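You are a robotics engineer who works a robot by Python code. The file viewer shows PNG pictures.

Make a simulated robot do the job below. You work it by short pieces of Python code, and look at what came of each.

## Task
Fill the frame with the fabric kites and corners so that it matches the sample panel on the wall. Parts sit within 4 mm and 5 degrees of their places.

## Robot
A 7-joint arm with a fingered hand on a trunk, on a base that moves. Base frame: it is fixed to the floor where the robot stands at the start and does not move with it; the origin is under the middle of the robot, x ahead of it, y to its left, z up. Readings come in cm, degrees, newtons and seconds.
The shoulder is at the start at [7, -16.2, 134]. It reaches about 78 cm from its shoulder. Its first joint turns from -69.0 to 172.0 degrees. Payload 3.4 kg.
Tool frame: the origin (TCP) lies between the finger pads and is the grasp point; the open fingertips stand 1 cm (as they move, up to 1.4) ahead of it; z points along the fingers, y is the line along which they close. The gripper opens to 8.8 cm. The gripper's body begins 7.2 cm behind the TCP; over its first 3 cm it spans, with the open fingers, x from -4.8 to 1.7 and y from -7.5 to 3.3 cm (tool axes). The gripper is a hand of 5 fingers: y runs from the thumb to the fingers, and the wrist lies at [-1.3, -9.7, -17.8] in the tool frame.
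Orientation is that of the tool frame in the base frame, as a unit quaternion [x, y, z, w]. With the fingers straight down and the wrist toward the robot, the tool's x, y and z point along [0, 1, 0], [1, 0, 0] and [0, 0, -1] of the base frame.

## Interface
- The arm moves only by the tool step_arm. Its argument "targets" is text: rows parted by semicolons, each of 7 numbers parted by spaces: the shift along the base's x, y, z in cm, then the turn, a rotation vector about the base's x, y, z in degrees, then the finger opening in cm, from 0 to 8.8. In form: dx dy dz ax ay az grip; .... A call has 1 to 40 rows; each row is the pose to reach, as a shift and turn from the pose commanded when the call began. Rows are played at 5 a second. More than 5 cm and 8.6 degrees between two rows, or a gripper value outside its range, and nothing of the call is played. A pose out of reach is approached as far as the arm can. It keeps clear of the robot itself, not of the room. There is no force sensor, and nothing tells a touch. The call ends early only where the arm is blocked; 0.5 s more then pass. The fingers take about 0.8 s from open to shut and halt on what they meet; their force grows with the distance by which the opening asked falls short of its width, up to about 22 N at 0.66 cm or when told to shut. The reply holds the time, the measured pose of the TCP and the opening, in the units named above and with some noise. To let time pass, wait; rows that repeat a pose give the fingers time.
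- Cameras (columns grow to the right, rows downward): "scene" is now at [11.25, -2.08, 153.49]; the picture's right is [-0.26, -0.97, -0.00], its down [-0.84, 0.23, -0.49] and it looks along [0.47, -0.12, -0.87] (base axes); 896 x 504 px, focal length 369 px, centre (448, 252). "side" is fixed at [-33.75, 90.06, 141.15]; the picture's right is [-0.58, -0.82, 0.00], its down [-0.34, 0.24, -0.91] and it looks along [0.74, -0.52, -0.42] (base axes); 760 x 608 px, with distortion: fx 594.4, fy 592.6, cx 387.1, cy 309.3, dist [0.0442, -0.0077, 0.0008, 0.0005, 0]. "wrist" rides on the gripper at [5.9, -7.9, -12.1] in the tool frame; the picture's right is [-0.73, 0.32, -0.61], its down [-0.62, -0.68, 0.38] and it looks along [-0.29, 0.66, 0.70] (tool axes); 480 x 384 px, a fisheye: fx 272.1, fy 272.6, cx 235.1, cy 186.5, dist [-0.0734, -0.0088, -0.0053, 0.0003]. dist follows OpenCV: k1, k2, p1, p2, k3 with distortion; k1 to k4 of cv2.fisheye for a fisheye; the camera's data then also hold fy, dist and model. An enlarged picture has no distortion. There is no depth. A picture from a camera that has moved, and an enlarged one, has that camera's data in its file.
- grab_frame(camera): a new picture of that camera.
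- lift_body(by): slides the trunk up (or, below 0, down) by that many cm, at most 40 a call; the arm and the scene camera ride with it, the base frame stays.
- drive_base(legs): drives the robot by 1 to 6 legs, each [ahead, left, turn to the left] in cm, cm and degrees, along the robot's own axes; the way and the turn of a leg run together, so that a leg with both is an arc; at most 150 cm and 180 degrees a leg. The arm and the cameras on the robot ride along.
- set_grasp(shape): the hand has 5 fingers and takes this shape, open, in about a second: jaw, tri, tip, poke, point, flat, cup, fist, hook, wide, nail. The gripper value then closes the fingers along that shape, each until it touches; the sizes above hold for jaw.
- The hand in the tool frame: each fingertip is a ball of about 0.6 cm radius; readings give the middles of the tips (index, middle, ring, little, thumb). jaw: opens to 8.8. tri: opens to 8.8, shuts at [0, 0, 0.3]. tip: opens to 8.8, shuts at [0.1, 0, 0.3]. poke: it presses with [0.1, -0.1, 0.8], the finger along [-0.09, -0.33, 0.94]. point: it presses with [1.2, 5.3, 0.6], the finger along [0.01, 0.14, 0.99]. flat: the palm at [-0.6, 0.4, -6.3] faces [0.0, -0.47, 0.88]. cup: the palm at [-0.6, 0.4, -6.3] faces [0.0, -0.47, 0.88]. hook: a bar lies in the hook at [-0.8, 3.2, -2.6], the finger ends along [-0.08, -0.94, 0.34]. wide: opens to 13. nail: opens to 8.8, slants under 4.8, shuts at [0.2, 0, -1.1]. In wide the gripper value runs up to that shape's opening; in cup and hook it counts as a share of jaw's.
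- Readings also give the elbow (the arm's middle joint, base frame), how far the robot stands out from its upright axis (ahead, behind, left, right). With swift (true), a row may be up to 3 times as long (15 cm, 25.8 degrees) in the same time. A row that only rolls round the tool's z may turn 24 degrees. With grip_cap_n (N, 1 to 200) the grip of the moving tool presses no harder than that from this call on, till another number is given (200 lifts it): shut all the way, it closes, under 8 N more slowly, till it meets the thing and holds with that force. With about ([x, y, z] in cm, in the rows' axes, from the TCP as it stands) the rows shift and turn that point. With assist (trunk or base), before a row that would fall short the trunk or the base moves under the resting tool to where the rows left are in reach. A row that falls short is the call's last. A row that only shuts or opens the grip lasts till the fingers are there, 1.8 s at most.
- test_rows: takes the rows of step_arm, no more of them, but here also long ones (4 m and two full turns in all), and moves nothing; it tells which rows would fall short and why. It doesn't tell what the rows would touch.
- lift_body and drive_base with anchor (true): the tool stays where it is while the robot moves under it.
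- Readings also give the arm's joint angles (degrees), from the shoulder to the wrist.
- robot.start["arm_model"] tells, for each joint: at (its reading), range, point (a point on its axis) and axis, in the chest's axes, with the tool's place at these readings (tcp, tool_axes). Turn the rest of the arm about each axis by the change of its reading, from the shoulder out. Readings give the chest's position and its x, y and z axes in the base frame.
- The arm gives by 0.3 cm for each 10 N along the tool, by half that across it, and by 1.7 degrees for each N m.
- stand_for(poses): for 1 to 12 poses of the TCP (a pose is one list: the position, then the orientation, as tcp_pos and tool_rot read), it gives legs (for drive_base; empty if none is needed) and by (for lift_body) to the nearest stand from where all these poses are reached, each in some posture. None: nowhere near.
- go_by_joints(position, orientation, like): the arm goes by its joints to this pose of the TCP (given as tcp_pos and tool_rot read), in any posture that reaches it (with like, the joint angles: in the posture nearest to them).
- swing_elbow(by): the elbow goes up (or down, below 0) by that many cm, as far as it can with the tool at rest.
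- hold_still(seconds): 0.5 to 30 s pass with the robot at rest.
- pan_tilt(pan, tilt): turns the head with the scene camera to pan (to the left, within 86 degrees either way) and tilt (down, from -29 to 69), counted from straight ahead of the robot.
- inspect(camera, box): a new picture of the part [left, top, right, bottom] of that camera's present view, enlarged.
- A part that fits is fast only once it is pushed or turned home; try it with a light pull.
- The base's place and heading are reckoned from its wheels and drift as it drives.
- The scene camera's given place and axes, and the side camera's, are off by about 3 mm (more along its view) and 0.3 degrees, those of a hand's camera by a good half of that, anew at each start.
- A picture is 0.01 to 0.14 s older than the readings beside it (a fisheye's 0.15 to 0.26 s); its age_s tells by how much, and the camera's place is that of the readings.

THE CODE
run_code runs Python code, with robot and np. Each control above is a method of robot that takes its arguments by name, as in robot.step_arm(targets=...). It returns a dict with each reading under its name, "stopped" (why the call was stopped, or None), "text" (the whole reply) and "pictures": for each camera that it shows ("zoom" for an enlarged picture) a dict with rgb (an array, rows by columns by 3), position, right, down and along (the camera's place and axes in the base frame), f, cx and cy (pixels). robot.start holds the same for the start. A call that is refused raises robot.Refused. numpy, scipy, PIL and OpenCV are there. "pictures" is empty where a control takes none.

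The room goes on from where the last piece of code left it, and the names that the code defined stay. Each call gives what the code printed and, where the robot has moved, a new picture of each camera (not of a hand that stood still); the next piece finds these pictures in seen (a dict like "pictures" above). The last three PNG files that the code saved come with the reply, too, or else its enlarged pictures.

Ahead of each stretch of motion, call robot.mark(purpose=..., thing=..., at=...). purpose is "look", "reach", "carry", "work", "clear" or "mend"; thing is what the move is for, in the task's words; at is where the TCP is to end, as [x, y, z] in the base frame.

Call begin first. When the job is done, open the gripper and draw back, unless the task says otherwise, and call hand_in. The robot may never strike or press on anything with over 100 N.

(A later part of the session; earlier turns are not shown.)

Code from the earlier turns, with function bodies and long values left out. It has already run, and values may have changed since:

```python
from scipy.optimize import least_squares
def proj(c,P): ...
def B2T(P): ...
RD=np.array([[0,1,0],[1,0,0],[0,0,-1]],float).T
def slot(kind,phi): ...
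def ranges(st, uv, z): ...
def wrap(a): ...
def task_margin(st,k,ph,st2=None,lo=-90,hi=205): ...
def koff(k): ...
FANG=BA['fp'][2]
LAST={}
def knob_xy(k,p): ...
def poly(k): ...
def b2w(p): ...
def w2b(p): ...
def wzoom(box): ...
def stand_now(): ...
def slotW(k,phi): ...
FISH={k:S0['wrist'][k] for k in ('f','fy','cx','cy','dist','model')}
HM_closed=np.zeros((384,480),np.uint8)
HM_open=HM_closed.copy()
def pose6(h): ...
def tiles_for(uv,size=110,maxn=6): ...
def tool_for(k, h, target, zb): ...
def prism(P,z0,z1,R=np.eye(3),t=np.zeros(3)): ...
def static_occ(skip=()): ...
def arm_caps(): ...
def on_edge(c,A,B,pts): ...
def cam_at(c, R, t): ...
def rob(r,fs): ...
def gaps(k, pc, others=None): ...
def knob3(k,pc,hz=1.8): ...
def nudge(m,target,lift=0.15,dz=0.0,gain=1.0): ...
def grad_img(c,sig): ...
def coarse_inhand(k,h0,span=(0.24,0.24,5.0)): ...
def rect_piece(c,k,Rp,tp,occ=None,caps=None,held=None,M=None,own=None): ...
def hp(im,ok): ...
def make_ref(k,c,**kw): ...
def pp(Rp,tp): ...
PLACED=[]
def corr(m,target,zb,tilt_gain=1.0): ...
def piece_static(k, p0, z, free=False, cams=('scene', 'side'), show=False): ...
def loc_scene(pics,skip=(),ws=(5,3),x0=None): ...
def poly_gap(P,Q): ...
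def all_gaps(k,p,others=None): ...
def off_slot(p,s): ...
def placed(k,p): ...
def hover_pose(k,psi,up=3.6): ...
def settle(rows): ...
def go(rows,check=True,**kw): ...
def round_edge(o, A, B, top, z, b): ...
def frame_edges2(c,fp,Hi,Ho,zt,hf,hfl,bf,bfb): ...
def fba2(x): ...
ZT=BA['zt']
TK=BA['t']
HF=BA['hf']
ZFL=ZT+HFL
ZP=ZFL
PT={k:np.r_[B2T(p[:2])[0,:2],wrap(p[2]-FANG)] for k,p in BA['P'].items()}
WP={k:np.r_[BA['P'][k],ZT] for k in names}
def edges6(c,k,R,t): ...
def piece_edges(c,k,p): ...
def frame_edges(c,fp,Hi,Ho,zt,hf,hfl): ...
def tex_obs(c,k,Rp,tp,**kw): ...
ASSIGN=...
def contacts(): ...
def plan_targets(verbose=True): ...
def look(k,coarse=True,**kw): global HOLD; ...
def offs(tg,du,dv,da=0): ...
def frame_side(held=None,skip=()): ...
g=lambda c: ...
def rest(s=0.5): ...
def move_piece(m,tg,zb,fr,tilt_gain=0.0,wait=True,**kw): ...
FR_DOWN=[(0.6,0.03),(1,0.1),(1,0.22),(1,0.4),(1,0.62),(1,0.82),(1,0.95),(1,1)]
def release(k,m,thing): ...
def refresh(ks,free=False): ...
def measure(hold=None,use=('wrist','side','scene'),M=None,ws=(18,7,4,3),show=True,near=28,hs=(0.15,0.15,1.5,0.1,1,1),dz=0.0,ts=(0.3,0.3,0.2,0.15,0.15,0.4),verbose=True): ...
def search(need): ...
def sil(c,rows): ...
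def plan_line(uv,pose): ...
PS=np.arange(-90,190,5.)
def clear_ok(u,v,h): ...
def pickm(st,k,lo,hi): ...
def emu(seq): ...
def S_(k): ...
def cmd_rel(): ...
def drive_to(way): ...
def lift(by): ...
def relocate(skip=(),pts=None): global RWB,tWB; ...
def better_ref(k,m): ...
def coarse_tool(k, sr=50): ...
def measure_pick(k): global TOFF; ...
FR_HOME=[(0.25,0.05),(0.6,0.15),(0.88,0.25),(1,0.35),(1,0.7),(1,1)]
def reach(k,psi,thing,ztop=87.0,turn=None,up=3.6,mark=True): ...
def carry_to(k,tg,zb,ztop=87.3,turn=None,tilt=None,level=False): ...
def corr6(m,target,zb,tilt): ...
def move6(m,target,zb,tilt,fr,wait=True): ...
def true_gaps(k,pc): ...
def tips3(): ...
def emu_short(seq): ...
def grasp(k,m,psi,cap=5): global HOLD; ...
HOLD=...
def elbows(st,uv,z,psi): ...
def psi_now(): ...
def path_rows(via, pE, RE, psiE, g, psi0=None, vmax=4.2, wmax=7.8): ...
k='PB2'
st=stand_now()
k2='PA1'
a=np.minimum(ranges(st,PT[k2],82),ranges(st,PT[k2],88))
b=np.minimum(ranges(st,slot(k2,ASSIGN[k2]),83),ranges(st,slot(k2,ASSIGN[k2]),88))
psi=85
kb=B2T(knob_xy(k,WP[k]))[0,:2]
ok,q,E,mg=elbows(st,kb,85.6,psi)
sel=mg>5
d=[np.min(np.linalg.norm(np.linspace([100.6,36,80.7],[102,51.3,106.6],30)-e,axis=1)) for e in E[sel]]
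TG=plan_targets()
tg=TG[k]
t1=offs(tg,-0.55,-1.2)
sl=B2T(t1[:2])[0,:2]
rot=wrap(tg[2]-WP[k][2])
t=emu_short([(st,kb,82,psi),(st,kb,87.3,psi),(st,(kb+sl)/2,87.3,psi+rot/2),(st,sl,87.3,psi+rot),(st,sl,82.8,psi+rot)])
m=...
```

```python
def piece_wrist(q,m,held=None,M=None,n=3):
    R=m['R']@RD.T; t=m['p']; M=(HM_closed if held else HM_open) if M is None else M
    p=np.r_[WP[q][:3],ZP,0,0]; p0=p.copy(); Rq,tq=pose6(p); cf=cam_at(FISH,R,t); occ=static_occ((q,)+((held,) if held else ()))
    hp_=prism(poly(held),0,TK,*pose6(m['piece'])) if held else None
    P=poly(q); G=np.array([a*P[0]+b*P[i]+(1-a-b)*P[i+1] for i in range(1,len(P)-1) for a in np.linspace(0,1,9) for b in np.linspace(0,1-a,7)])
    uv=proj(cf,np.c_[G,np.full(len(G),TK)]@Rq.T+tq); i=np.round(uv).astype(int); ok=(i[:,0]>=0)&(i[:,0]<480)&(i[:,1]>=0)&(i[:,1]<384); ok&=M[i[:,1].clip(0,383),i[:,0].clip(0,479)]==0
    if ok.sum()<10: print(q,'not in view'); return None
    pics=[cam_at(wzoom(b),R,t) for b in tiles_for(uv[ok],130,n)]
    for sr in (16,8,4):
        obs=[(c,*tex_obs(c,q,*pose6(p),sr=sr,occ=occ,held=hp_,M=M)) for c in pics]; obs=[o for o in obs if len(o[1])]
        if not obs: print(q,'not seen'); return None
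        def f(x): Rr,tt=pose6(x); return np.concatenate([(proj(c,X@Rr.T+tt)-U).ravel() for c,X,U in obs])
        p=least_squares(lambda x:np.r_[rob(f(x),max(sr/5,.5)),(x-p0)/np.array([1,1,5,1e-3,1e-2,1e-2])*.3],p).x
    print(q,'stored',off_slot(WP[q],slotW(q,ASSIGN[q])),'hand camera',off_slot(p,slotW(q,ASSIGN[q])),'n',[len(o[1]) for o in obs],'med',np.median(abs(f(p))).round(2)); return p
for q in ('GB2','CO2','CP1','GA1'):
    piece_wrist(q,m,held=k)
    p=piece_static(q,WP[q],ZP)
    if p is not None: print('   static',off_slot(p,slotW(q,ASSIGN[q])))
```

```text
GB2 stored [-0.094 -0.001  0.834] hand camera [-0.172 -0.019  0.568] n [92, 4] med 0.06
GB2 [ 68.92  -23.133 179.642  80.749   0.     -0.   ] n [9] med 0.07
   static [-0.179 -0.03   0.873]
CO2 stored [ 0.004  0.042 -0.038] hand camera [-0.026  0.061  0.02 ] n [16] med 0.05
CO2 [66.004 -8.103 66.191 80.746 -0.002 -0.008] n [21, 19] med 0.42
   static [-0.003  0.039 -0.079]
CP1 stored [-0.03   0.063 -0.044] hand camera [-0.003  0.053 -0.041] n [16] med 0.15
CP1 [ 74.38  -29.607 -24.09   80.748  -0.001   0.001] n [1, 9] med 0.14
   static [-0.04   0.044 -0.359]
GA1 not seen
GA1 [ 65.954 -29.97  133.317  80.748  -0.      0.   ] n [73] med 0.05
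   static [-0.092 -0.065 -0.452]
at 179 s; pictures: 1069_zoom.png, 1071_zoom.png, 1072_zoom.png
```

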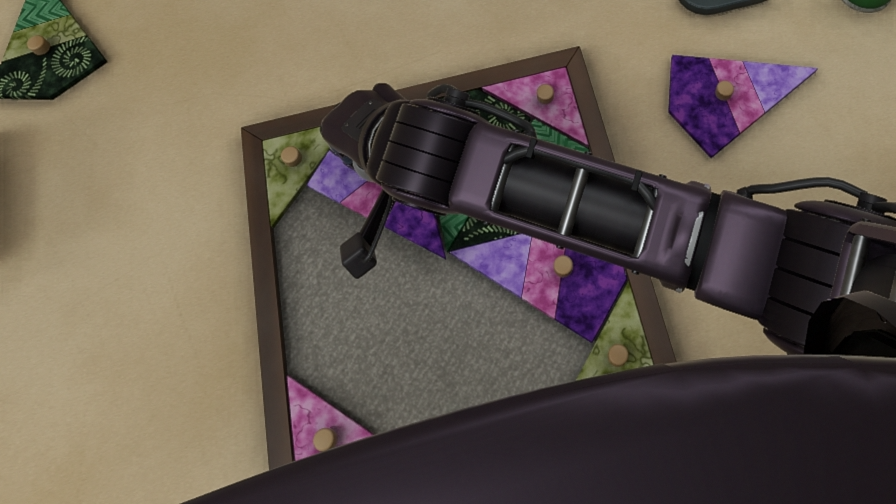

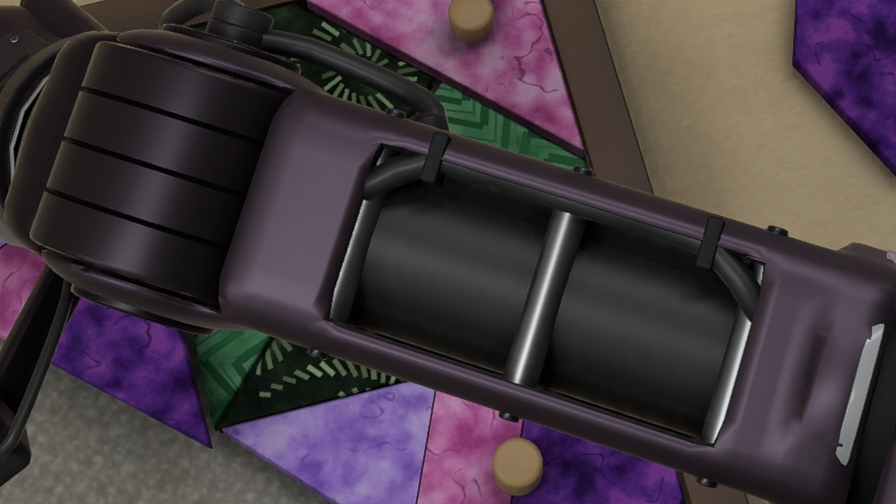

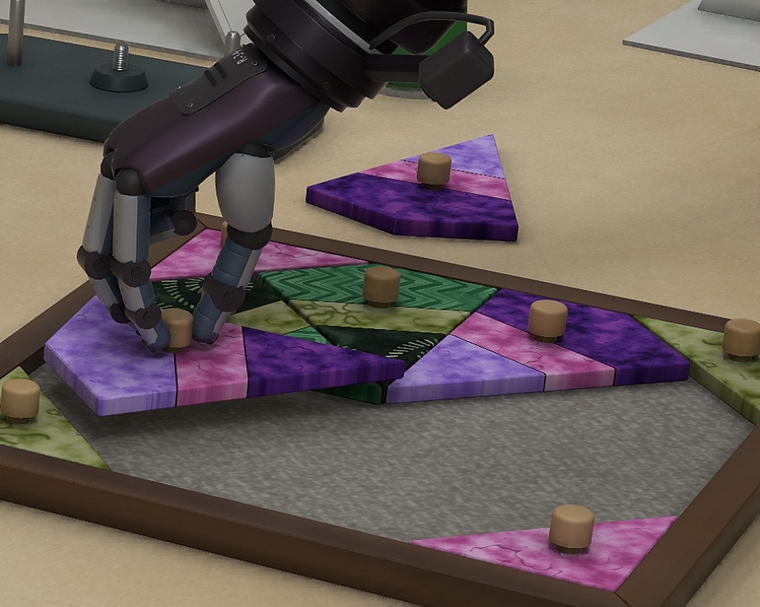

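```python
S=lambda q:slotW(q,ASSIGN[q])
placed('GB2',offs(S('GB2'),-0.175,-0.022,0.62)); placed('GA1',offs(S('GA1'),-0.085,-0.07,-0.46))
for q in PLACED: print(q,all_gaps(q,WP[q]))
TG=plan_targets(); tg=S(k); t1=offs(tg,-0.62,-1.15); print(all_gaps(k,t1))
move_piece(m,t1,ZFL+0.3,FR_DOWN,0.6)
m=look(k); print(m['ok'])
```

```text
GB2 {'far': 0.087, 'GA1': 0.112, 'CP1': 0.301, 'PA2': 0.285}
GA1 {'right': 0.156, 'GB2': 0.112, 'CP1': 0.281, 'PA2': 0.08}
CP2 {'left': 0.169, 'near': 0.016}
CO2 {'far': 0.044, 'left': 0.088}
CP1 {'right': 0.115, 'far': 0.021, 'GB2': 0.301, 'GA1': 0.281}
CO1 {'right': 0.056, 'near': 0.023, 'PA2': 0.158}
PA2 {'right': 0.042, 'GB2': 0.285, 'GA1': 0.08, 'CO1': 0.158}
GA2 [ 0.04  -0.022  0.016] least gap 0.11
GB1 [ 0.029  0.031 -0.204] least gap 0.107
PB1 [-0.006  0.017 -0.536] least gap 0.085
PA1 [ 0.002 -0.07   0.219] least gap 0.082
PB2 [-0.11  -0.046  0.396] least gap 0.091
{'GB2': 0.576, 'CO2': 0.575}
 shift [ 0.026  0.087 -1.227] turn [ 0.991  1.167 -3.127]
t 180.8 tcp [65.3, -15.2, 83.34] grip 0.83 q [13.0, 9.2, -56.4, 86.2, -0.6, -51.6, 29.8] err [ 0.499  0.084 -0.123] [ 0.215 -0.347  0.395]
 fit: wr/world/tex n312 0.15 91%; wr/held/tex n244 0.13 97%; wr/held/edge n225 0.21 99%; wr/world/edge n376 0.09 90%; si/held/tex n148 0.14 100%; si/held/edge n86 0.81 65%; sc/world/edge n315 0.22 93%; sc/held/tex n6 0.09 100%; sc/held/edge n15 1.14 47%;
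 tool - commanded [ 0.546  0.003 -0.222  0.14  -0.394  0.467] in hand [ -0.409  -0.017 170.867  -2.12   -2.544   0.537]
 piece [  65.006  -16.232 -136.502   81.118   -0.8     -0.957]
 hand camera alone, minus all [ 0.004 -0.004 -0.002  0.009 -0.036  0.034]
 off slot [-0.664 -1.174 -0.271] gaps {'GB2': 0.595, 'CO2': 0.548} corners over the felt [0.346 0.495 0.384 0.262]
True
at 181 s; pictures: scene, wrist, side, m.png
```

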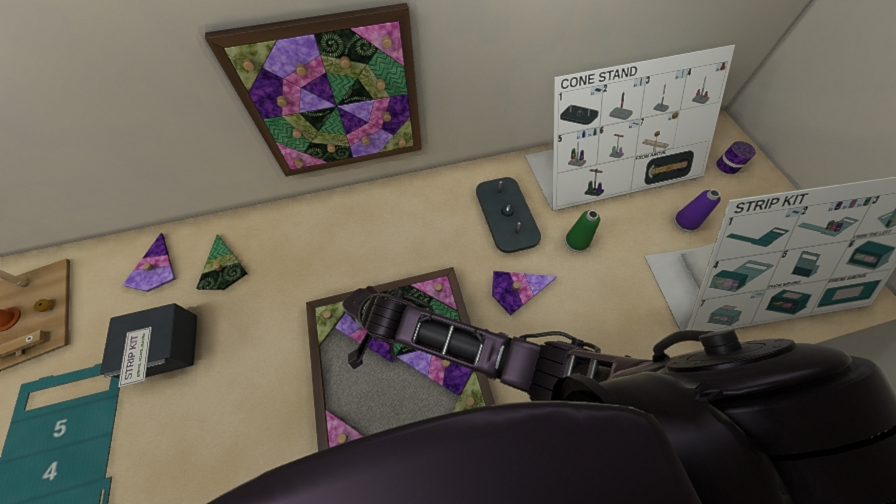

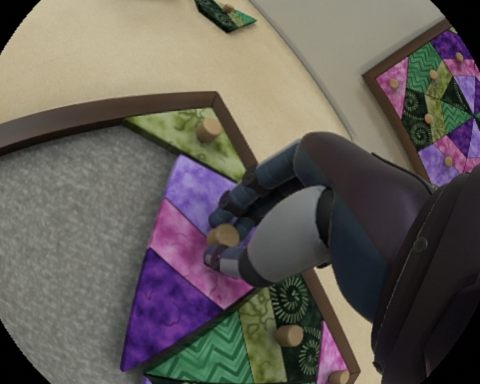

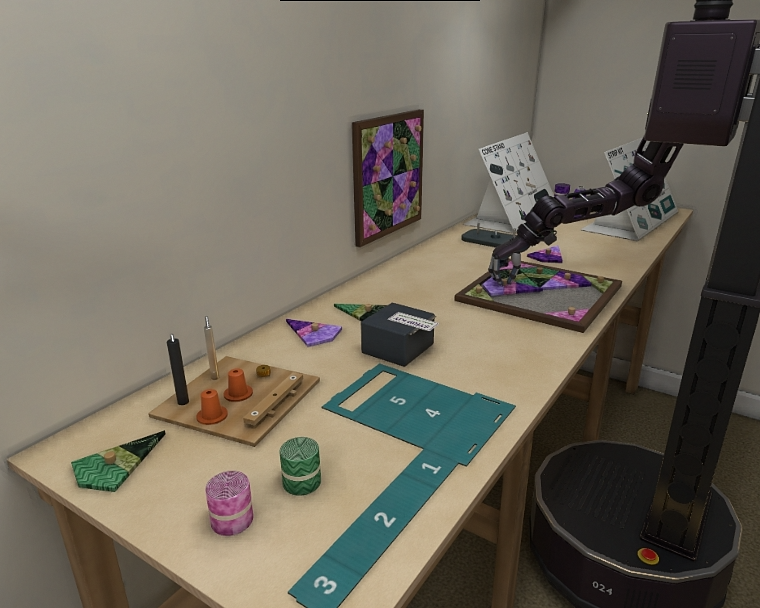

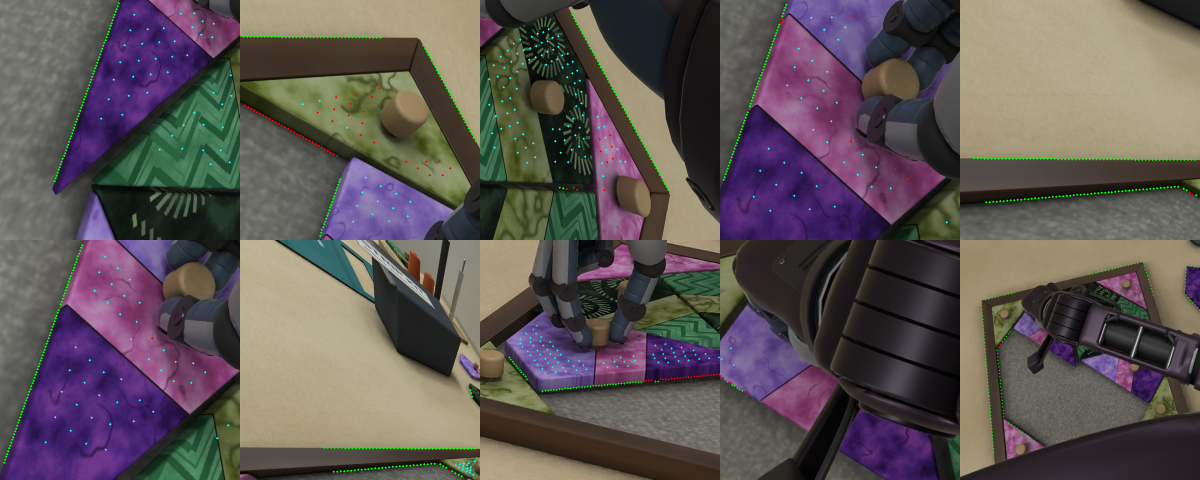

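```python
move_piece(m,offs(tg,0.1,0.03,0.0),ZFL-0.08,FR_HOME,0.8)
m=look(k); print(m['ok'])
pG=piece_wrist('GB2',m,held=k)
```

```text
shift [ 1.43  -0.277 -0.45 ] turn [0.629 0.775 0.271]
t 182.7 tcp [66.75, -15.48, 82.88] grip 0.81 q [14.6, 10.0, -55.8, 83.9, 2.6, -49.3, 28.5] err [ 0.518  0.081 -0.133] [ 0.026 -0.544  0.23 ]
 fit: wr/world/edge n346 0.13 82%; wr/world/tex n170 0.43 69%; wr/held/tex n176 0.14 99%; wr/held/edge n194 0.20 98%; si/held/tex n140 0.10 100%; si/held/edge n72 0.25 64%; sc/world/edge n316 0.22 92%; sc/held/tex n14 0.08 100%; sc/held/edge n13 2.37 8%;
 tool - commanded [ 0.567 -0.002 -0.165  0.013 -0.586  0.196] in hand [ -0.422  -0.052 171.034  -2.112  -1.952   0.548]
 piece [  66.451  -16.548 -136.327   80.731    0.059    0.098]
 hand camera alone, minus all [ 0.08   0.028  0.219 -0.025  0.023  0.371]
 off slot [ 0.155  0.059 -0.096] gaps {'far': 0.026, 'GB2': -0.219, 'GA1': 0.162, 'CO2': 0.265, 'PA2': 0.256} corners over the felt [-0.012 -0.03  -0.02  -0.009]
True
GB2 stored [-0.175 -0.022  0.62 ] hand camera [ 0.04   0.048 -0.008] n [88, 5, 85] med 0.06
at 183 s; pictures: scene, wrist, side, m.png
```

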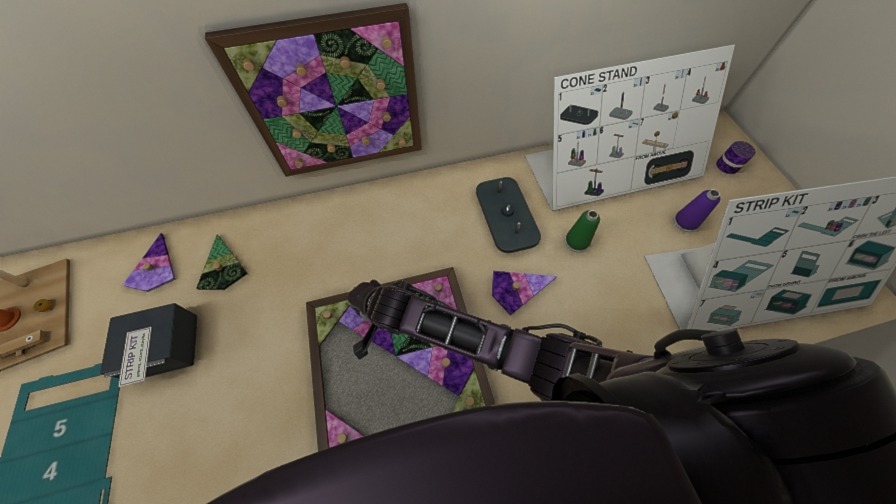

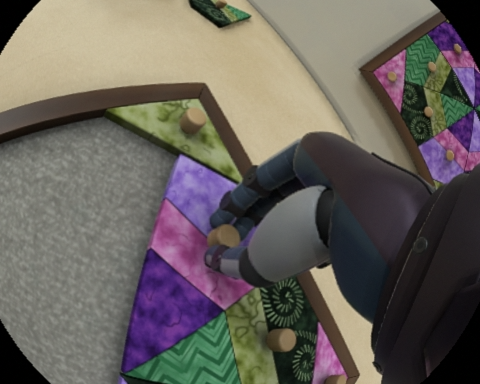

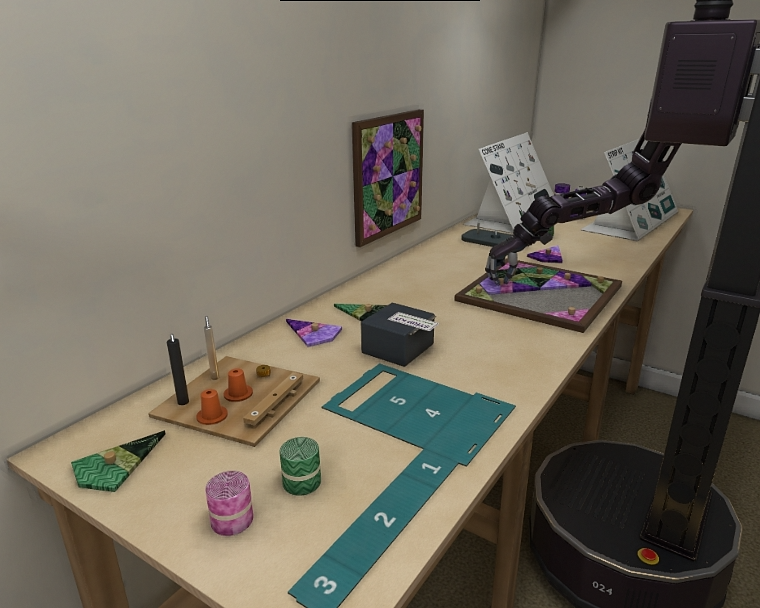

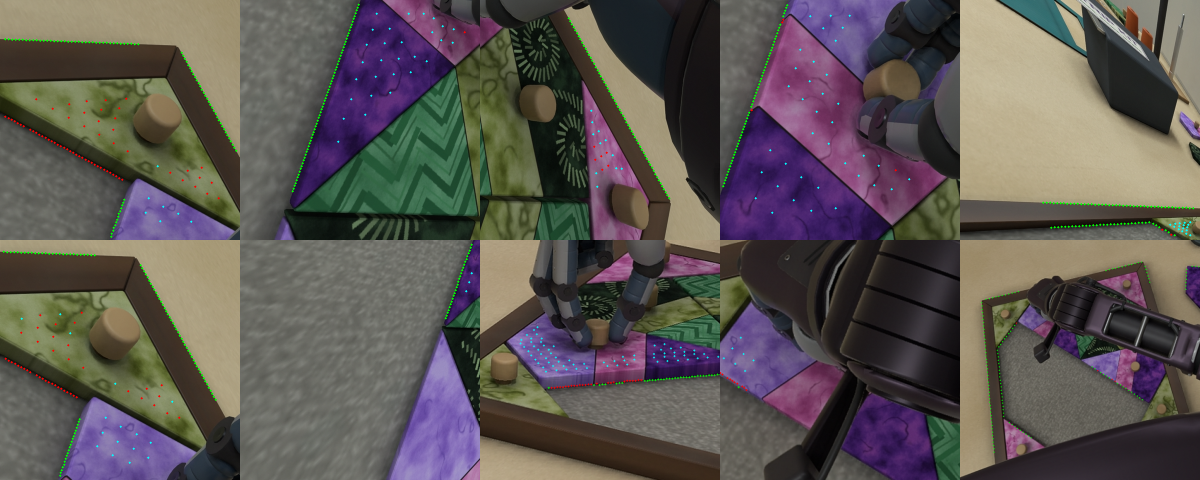

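```python
placed('GB2',pG)
release(k,m,'light purple kite')
k='PA1'; psi=68; TOFF=np.array([0.68,-0.02,-0.25])
m=reach(k,psi,'dark purple kite'); print(B2T(b2w(LAST['elbow'])))
```

```text
PB2 [  66.425  -16.529 -136.254   80.748   -0.002   -0.004] n [7, 60] med 0.08
 after letting go [ 0.127  0.042 -0.023] {'far': 0.046, 'GB2': 0.089, 'GA1': 0.165, 'CO2': 0.261, 'PA2': 0.243}
15 rows
t 188.3 tcp [77.4, -45.44, 85.57] grip 3.01 q [27.7, 58.3, -67.6, 83.2, 106.1, -33.6, -74.5] err [ 0.518  0.034 -0.317] [ 0.458 -0.114  0.597]
 coarse [-0.063 -0.108  0.   ] peak 8.9
 fit: wr/world/edge n974 0.22 77%; wr/world/tex n620 0.22 84%;
 tool - commanded [ 0.647 -0.073 -0.414  0.34  -0.092  0.563] in hand 
 ok True
[[ 88.01   32.706 119.26 ]]
at 189 s; pictures: scene, wrist, side, m.png
```

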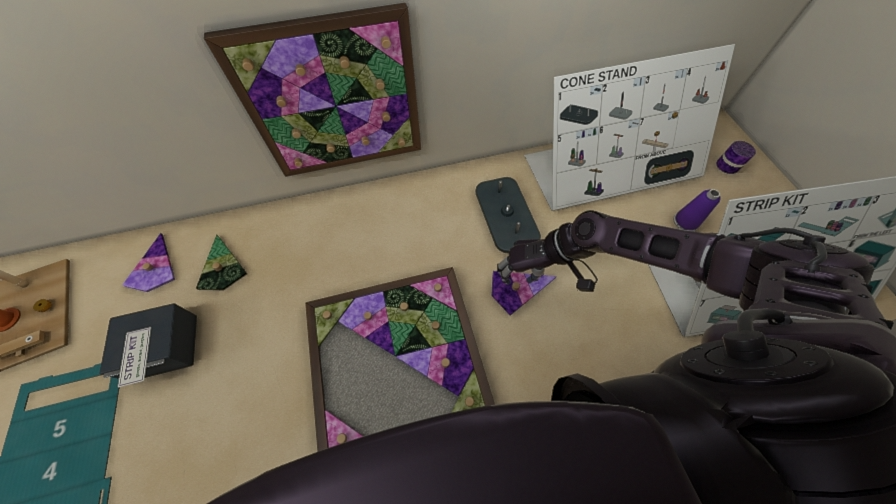

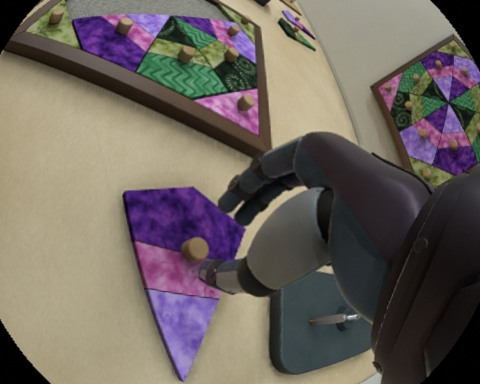

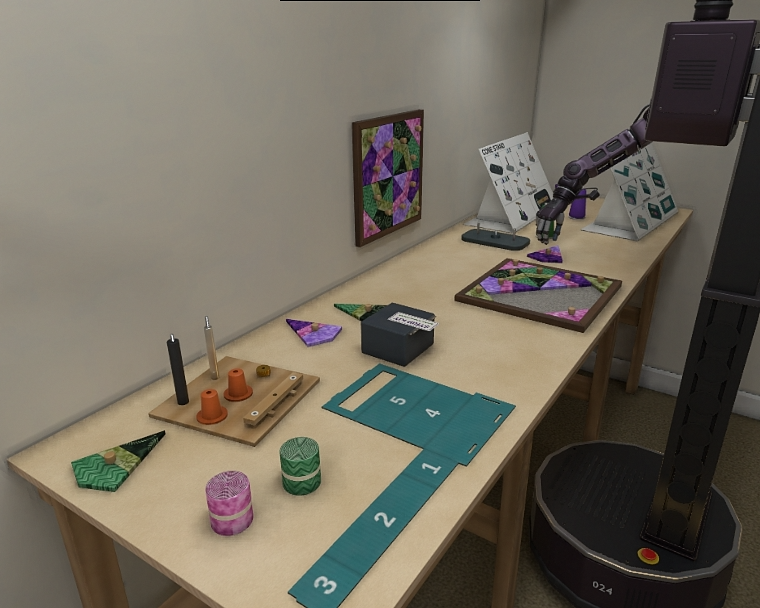

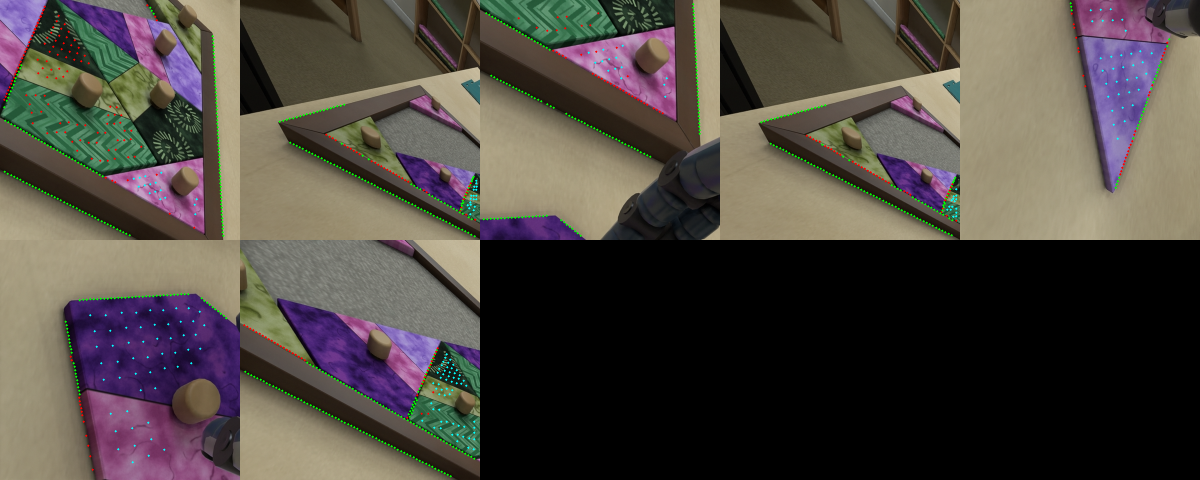

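```python
refresh(['GB2','GA1','PA2','PB2','CO2','CP1','CO1'])
TG=plan_targets(); tg=S(k); t1=offs(tg,0.5,-1.1); print(all_gaps(k,t1))
kb=B2T(knob_xy(k,WP[k]))[0,:2]; sl=B2T(t1[:2])[0,:2]; rot=wrap(tg[2]-WP[k][2])
t=emu_short([(st,kb,82,psi),(st,kb,87.3,psi),(st,(kb+sl)/2,87.3,psi+rot/2),(st,sl,87.3,psi+rot),(st,sl,82.8,psi+rot)]); print(t)
if t.startswith('every'):
    m=grasp(k,m,psi); print(m['ok'])
    if m['ok']:
        robot.mark(purpose='carry',thing='dark purple kite',at=[float(x) for x in w2b(tool_for(k,HOLD[1],tg,ZFL)[0])])
        TOFF=np.array([0.57,0.0,-0.27])
        rows=carry_to(k,t1,ZT+HF+0.7); print(len(rows))
        if go(rows): rest(); m=look(k); print(m['ok'])
```

```text
GB2 [ 69.05  -23.329 178.746  80.746  -0.004   0.003] n [105, 85] med 0.2
GA1 [ 65.929 -30.023 133.26   80.745  -0.007  -0.003] n [91, 77] med 0.18
PA2 [ 59.113 -32.721  87.856  80.75   -0.007  -0.   ] n [120, 97] med 0.28
PB2 [  66.436  -16.568 -136.3     80.74    -0.009   -0.   ] n [115, 113] med 0.25
CO2 [65.998 -8.096 66.119 80.746 -0.002 -0.008] n [32, 19] med 0.32
CP1 [ 74.371 -29.64  -23.812  80.747  -0.001  -0.001] n [31, 33] med 0.35
CO1 [  52.77   -38.094 -113.808   80.749   -0.       0.   ] n [4, 30] med 0.11
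GB2 [ 0.051  0.021 -0.023] {'far': 0.066, 'GA1': 0.124, 'CP1': 0.135, 'PA2': 0.274, 'PB2': 0.057}
GA1 [-0.052 -0.108 -0.509] {'right': 0.121, 'GB2': 0.124, 'CP1': 0.265, 'PA2': 0.081, 'PB2': 0.179}
PA2 [-0.009 -0.073 -0.913] {'right': 0.042, 'GB2': 0.274, 'GA1': 0.081, 'CO1': 0.168, 'PB2': 0.268}
PB2 [ 0.168  0.037 -0.069] {'far': 0.049, 'GB2': 0.057, 'GA1': 0.179, 'CO2': 0.29, 'PA2': 0.268}
CO2 [-0.012  0.036 -0.151] {'far': 0.044, 'left': 0.062, 'PB2': 0.29}
CP1 [-0.012  0.024 -0.081] {'right': 0.096, 'far': 0.056, 'GB2': 0.135, 'GA1': 0.265}
CO1 [ 0.03  -0.059 -0.077] {'right': 0.05, 'near': 0.025, 'PA2': 0.168}
GA2 [ 0.041  0.119 -0.314] least gap 0.118
GB1 [-0.029  0.082 -0.453] least gap 0.131
PB1 [-0.056  0.028 -0.663] least gap 0.091
PA1 [ 0.098  0.108 -0.192] least gap 0.155
{'left': 0.589, 'GB2': 0.777, 'GA1': 0.647, 'PA2': 0.671, 'PB2': 0.736}
every row is in reach
 shift [ 0.032  0.054 -3.436] turn [-0.342  0.087 -0.563]
t 191.6 tcp [77.34, -45.3, 82.27] grip 0.89 q [25.4, 53.1, -66.0, 75.1, 107.9, -33.6, -80.3] err [ 0.425  0.12  -0.181] [ 0.226 -0.201  0.474]
[ 0.67  1.13  0.49 -0.62  0.98  0.31  0.08 -1.16  0.23]
 fit: wr/world/edge n798 0.15 83%; wr/world/tex n422 0.21 100%; wr/held/tex n144 0.14 98%; wr/held/edge n34 0.76 68%;
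 tool - commanded [ 0.587 -0.073 -0.308  0.247 -0.247  0.48 ] in hand [  -0.17    -0.158 -156.219   -2.178    0.159   -0.203]
 piece [ 77.151 -46.498 -67.033  79.966   0.113   0.001]
 nominal angle -156.32
True
17
t 195.4 tcp [58.63, -13.41, 84.72] grip 0.89 q [12.9, 8.8, -64.8, 92.0, 0.4, -55.1, 24.7] err [ 0.464  0.131 -0.079] [ 0.04  -0.36   0.425]
 fit: wr/world/edge n478 0.11 99%; wr/world/tex n526 0.19 100%; wr/held/tex n176 0.17 98%; wr/held/edge n392 0.38 94%; si/held/tex n170 0.07 100%; si/held/edge n116 0.18 83%; sc/world/edge n222 0.14 98%; sc/held/edge n34 0.28 97%;
 tool - commanded [ 0.578  0.004 -0.227  0.078 -0.394  0.484] in hand [  -0.233   -0.181 -156.952   -2.211   -1.514    0.634]
 piece [ 58.774 -14.384 -91.5    82.361  -1.126  -1.508]
 hand camera alone, minus all [-0.012 -0.005  0.036 -0.002  0.066 -0.011]
 off slot [ 0.562 -1.103 -0.269] gaps {'left': 0.634, 'GB2': 0.771, 'GA1': 0.642, 'PA2': 0.669, 'PB2': 0.685} corners over the felt [1.79  1.689 1.502 1.4  ]
True
at 196 s; pictures: scene, wrist, side, m.png
```

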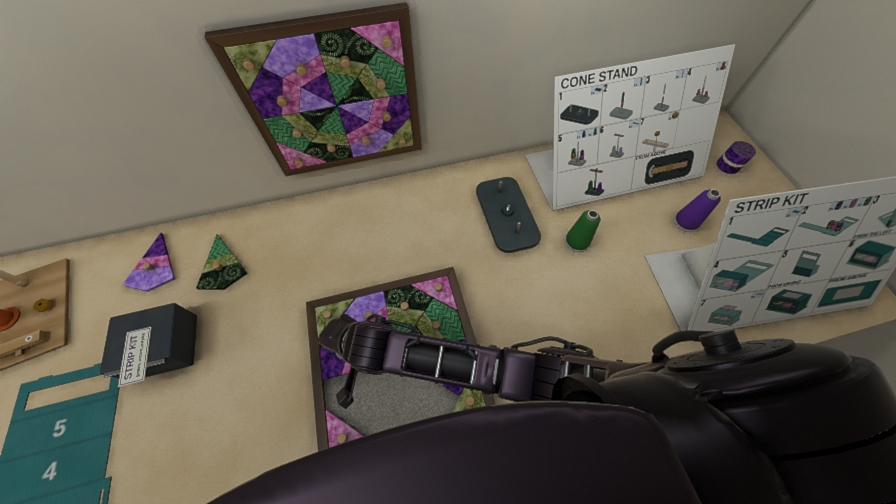

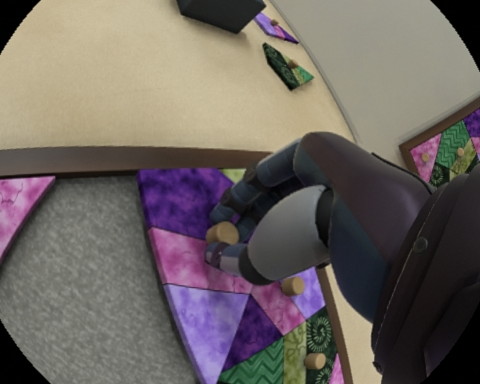

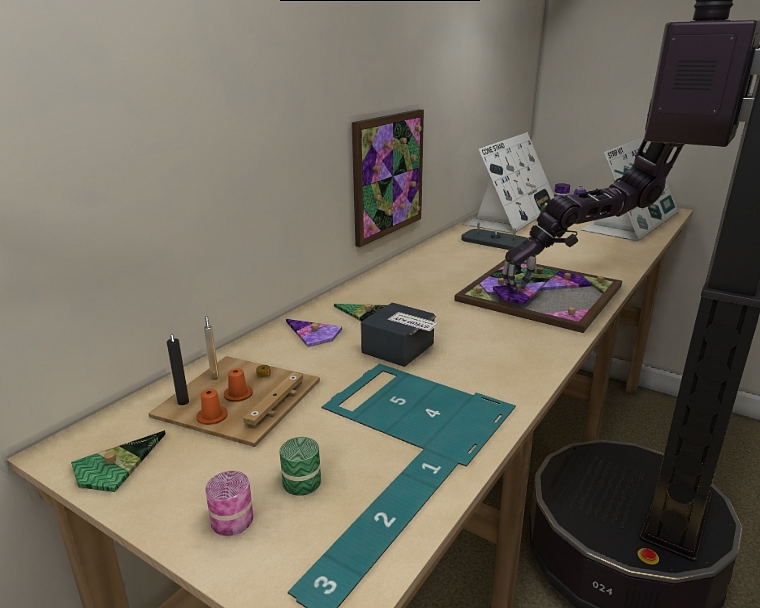

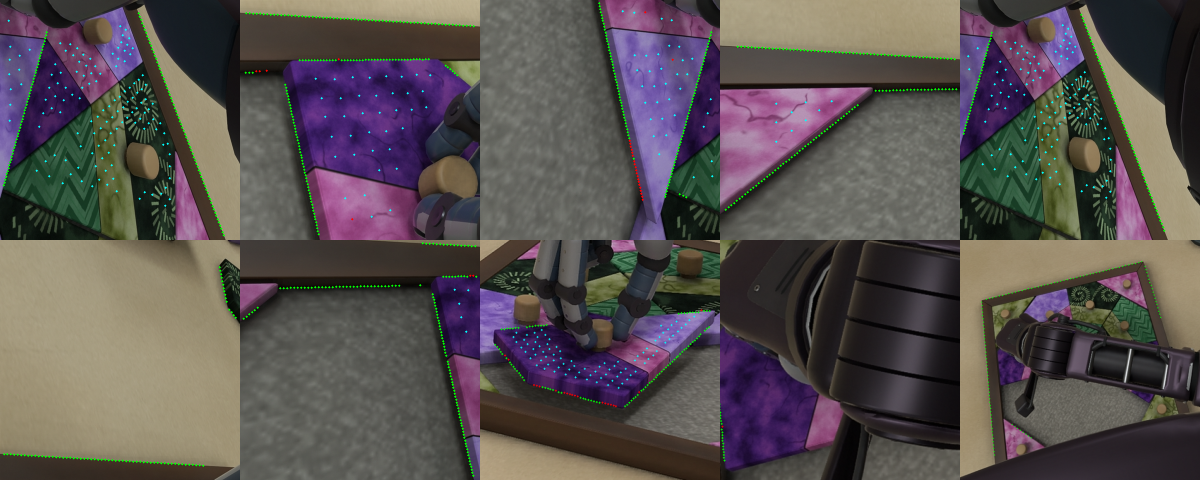

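```python
move_piece(m,offs(tg,0.42,-0.75),ZFL+0.3,FR_DOWN,0.6)
m=look(k); print(m['ok'],all_gaps(k,offs(tg,0.08,0.18)))
```

```text
shift [ 0.308  0.238 -1.308] turn [0.663 0.914 0.269]
t 198.0 tcp [58.95, -13.23, 83.25] grip 0.91 q [13.0, 8.4, -64.6, 88.2, 1.5, -51.0, 24.5] err [ 0.476  0.073 -0.24 ] [ 0.179 -0.275  0.154]
 fit: wr/world/edge n452 0.20 100%; wr/world/tex n302 0.32 99%; wr/held/tex n140 0.20 99%; wr/held/edge n143 0.63 75%; si/held/tex n170 0.09 100%; si/held/edge n51 0.10 100%; sc/world/edge n235 0.10 98%; sc/held/tex n10 0.06 100%;
 tool - commanded [ 0.493 -0.049 -0.296  0.176 -0.269  0.261] in hand [  -0.233   -0.197 -155.077   -2.222   -0.691    0.944]
 piece [ 58.975 -14.181 -89.55   80.967  -0.299   0.403]
 hand camera alone, minus all [-0.018  0.002 -0.194 -0.01  -0.255 -0.3  ]
 off slot [ 0.445 -0.842  1.68 ] gaps {'left': 0.471, 'GB2': 0.399, 'GA1': 0.266, 'PA2': 0.279, 'PB2': 0.36} corners over the felt [0.267 0.162 0.189 0.238]
True {'left': 0.169, 'GB2': 0.271, 'GA1': 0.336, 'CO2': 0.139, 'PA2': 0.293, 'PB2': 0.128}
at 199 s; pictures: scene, wrist, side, m.png
```

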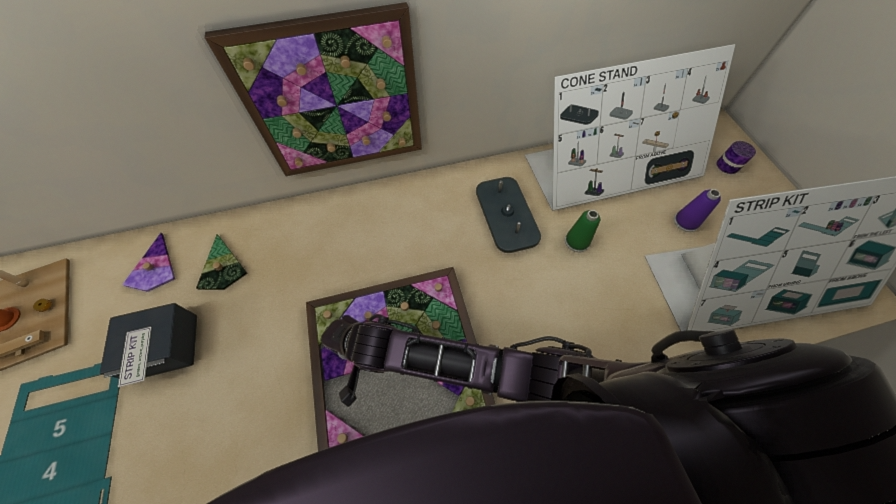

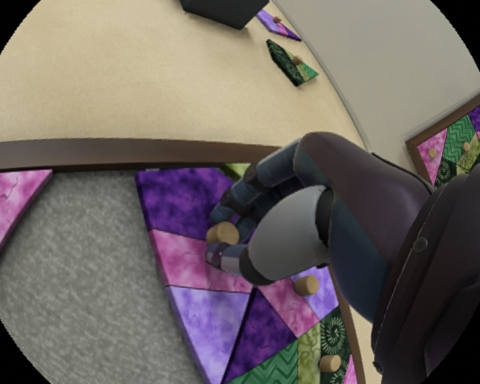

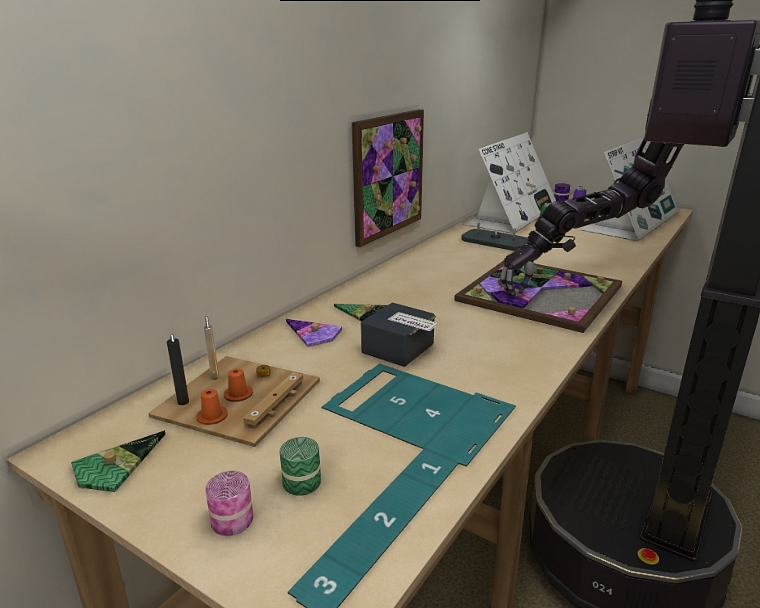

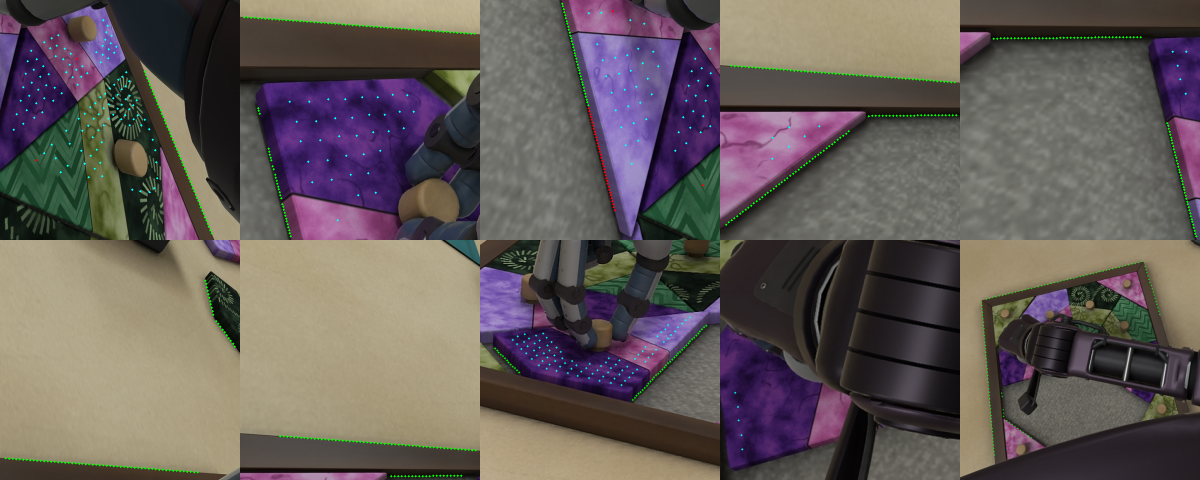

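```python
move_piece(m,offs(tg,0.06,0.2,0.3),ZFL-0.08,[(0.25,0.0),(0.6,0.0),(0.88,0.1),(1,0.25),(1,0.65),(1,1)],0.6)
m=look(k); print(m['ok'])
```

```text
shift [ 0.817  0.743 -0.298] turn [ 0.183 -0.239 -1.38 ]
t 200.1 tcp [59.74, -12.59, 82.93] grip 0.96 q [13.7, 6.9, -63.9, 85.5, 1.2, -50.1, 24.8] err [ 0.449 -0.03  -0.262] [ 0.048 -0.279  0.476]
 fit: wr/world/edge n420 0.10 100%; wr/world/tex n460 0.24 100%; wr/held/tex n220 0.12 100%; wr/held/edge n187 1.31 43%; si/held/tex n166 0.07 100%; si/held/edge n35 0.65 80%; sc/world/edge n227 0.17 98%; sc/held/tex n10 0.06 100%;
 tool - commanded [ 0.446 -0.017 -0.259  0.082 -0.244  0.555] in hand [  -0.237   -0.26  -155.015   -2.201   -0.781    0.633]
 piece [ 59.814 -13.447 -90.579  80.726   0.041  -0.02 ]
 hand camera alone, minus all [-0.008 -0.004  0.006  0.003  0.08  -0.069]
 off slot [0.065 0.206 0.652] gaps {'left': 0.129, 'GB2': 0.245, 'GA1': 0.408, 'CO2': 0.07, 'PA2': 0.422, 'PB2': 0.021} corners over the felt [-0.029 -0.018 -0.018 -0.021]
True
at 201 s; pictures: scene, wrist, side, m.png
```

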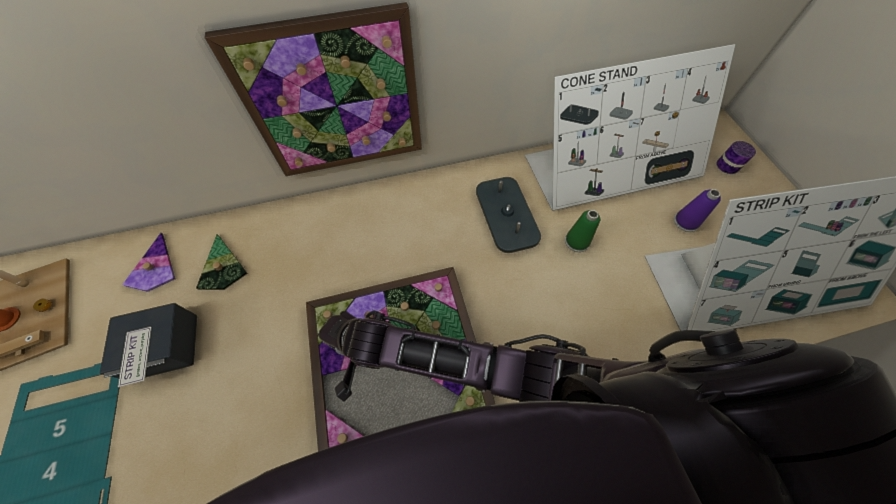

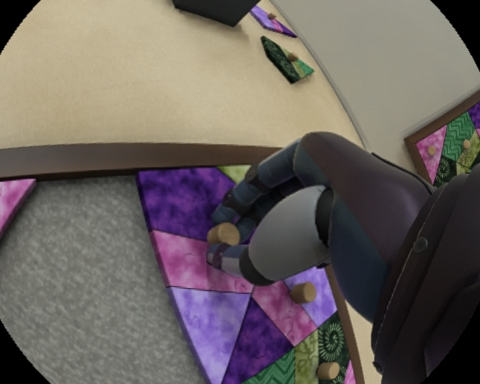

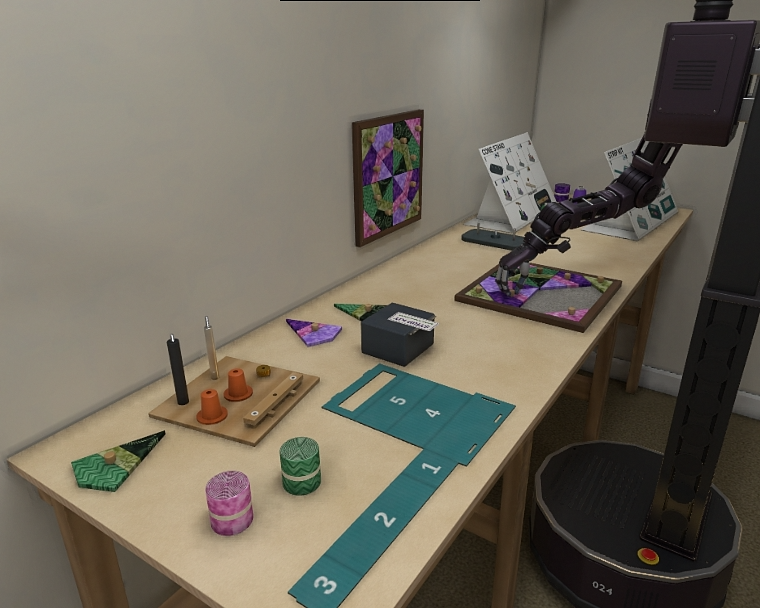

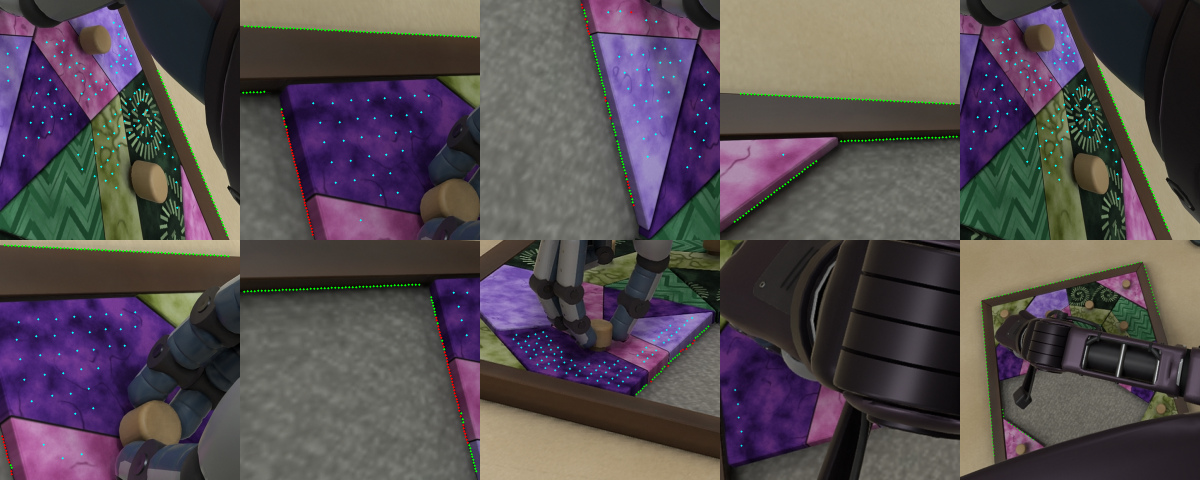

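```python
release(k,m,'dark purple kite')
print(B2T(np.array([-33.75,90.06,141.15])))
for q in ('GA2','PB1','GB1'): print(q,B2T(knob_xy(q,WP[q]))[0,:2],PT[q],wrap(S(q)[2]-WP[q][2]))
def okst(u,v,h):
    col=v+max(-5*np.cos(np.radians(h))+s*10.5*np.sin(np.radians(h)) for s in (1,-1))
    return col<23.2 and min(np.hypot(a-u,max(33.5-v,0)) for a in (-62.1,-57.7,4.2,8.6,76))>30
res=[]
for u in range(-24,40,4):
  for v in (3,6,9,12,15,18,21):
    for h in (-15,0,15,30,45):
      if not okst(u,v,h) or (okst(u,v+3,h) and v<21): continue
      for z in (112,118,124):
        s_=(u,v,h,z); a=task_margin(s_,'PB1',292.5); 
        if a[0]<8: continue
        b=task_margin(s_,'GB1',247.5); res.append((min(a[0],b[0]),s_,a,b))
res.sort(key=lambda r:-r[0])
for r in res[:25]: print(r[1],[tuple(float(x) for x in y) for y in r[2:]])
```

```text
PA1 [ 59.806 -13.426 -90.493  80.747  -0.004  -0.002] n [5, 61] med 0.07
 after letting go [0.043 0.207 0.738] {'left': 0.104, 'GB2': 0.262, 'GA1': 0.43, 'CO2': 0.048, 'PA2': 0.437, 'PB2': 0.024}
[[-96.169   1.218 141.15 ]]
GA2 [-58.204  77.912] [-57.809  77.914   0.265] 22.23486484329669
PB1 [-6.365 80.662] [-6.322 81.054 83.824] 28.675880165940498
GB1 [ 8.635 76.761] [ 8.591 77.153 96.285] -28.785026209614045
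(-20, 15, 0, 118) [(22.8, -30.0, -1.0), (24.4, -5.0, -34.0)]
(-20, 15, 30, 124) [(20.5, -80.0, -51.0), (30.6, -40.0, -69.0)]
(-20, 15, 30, 118) [(20.1, -90.0, -61.0), (30.9, -45.0, -74.0)]
(-20, 15, 0, 112) [(19.4, -35.0, -6.0), (30.1, -10.0, -39.0)]
(-20, 15, 30, 112) [(18.8, -90.0, -61.0), (31.2, -50.0, -79.0)]
(-24, 21, -15, 118) [(18.2, -45.0, -16.0), (26.8, -30.0, -59.0)]
(-20, 15, -15, 112) [(18.2, -25.0, 4.0), (25.6, -30.0, -59.0)]
(-24, 21, -15, 112) [(18.0, -40.0, -11.0), (25.5, -30.0, -59.0)]
(-24, 21, 30, 118) [(17.2, -90.0, -61.0), (31.5, -55.0, -84.0)]
(-16, 9, 15, 112) [(16.0, -40.0, -11.0), (28.3, -15.0, -44.0)]
(-16, 9, 15, 118) [(16.0, -30.0, -1.0), (28.7, -5.0, -34.0)]
(-16, 9, 30, 112) [(15.7, -70.0, -41.0), (31.1, -35.0, -64.0)]
(-20, 15, 15, 124) [(15.2, -50.0, -21.0), (28.8, -15.0, -44.0)]
(-24, 21, 0, 118) [(14.6, -45.0, -16.0), (30.2, -10.0, -39.0)]
(-16, 9, 30, 118) [(14.5, -60.0, -31.0), (31.6, -35.0, -64.0)]
(-24, 21, 0, 112) [(13.7, -40.0, -11.0), (28.1, -15.0, -44.0)]
(-20, 15, 15, 118) [(13.4, -45.0, -16.0), (28.3, -20.0, -49.0)]
(-20, 15, 45, 118) [(13.2, -90.0, -61.0), (17.2, -60.0, -89.0)]
(-24, 21, 0, 124) [(13.1, -60.0, -31.0), (29.9, -20.0, -49.0)]
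(-16, 9, 45, 118) [(12.3, -80.0, -51.0), (38.7, -60.0, -89.0)]
(-16, 9, 30, 124) [(11.4, -45.0, -16.0), (31.8, -50.0, -79.0)]
(-20, 15, 0, 124) [(10.5, -35.0, -6.0), (25.6, 15.0, -14.0)]
(-8, 6, 45, 124) [(10.4, -35.0, -6.0), (25.1, -30.0, -59.0)]
(-24, 21, -15, 124) [(10.2, -50.0, -21.0), (30.1, 10.0, -19.0)]
(-20, 15, 15, 112) [(10.2, -50.0, -21.0), (23.8, -20.0, -49.0)]
at 202 s; pictures: scene, wrist, side, 1229_zoom.png, 1231_zoom.png, 1232_zoom.png
```

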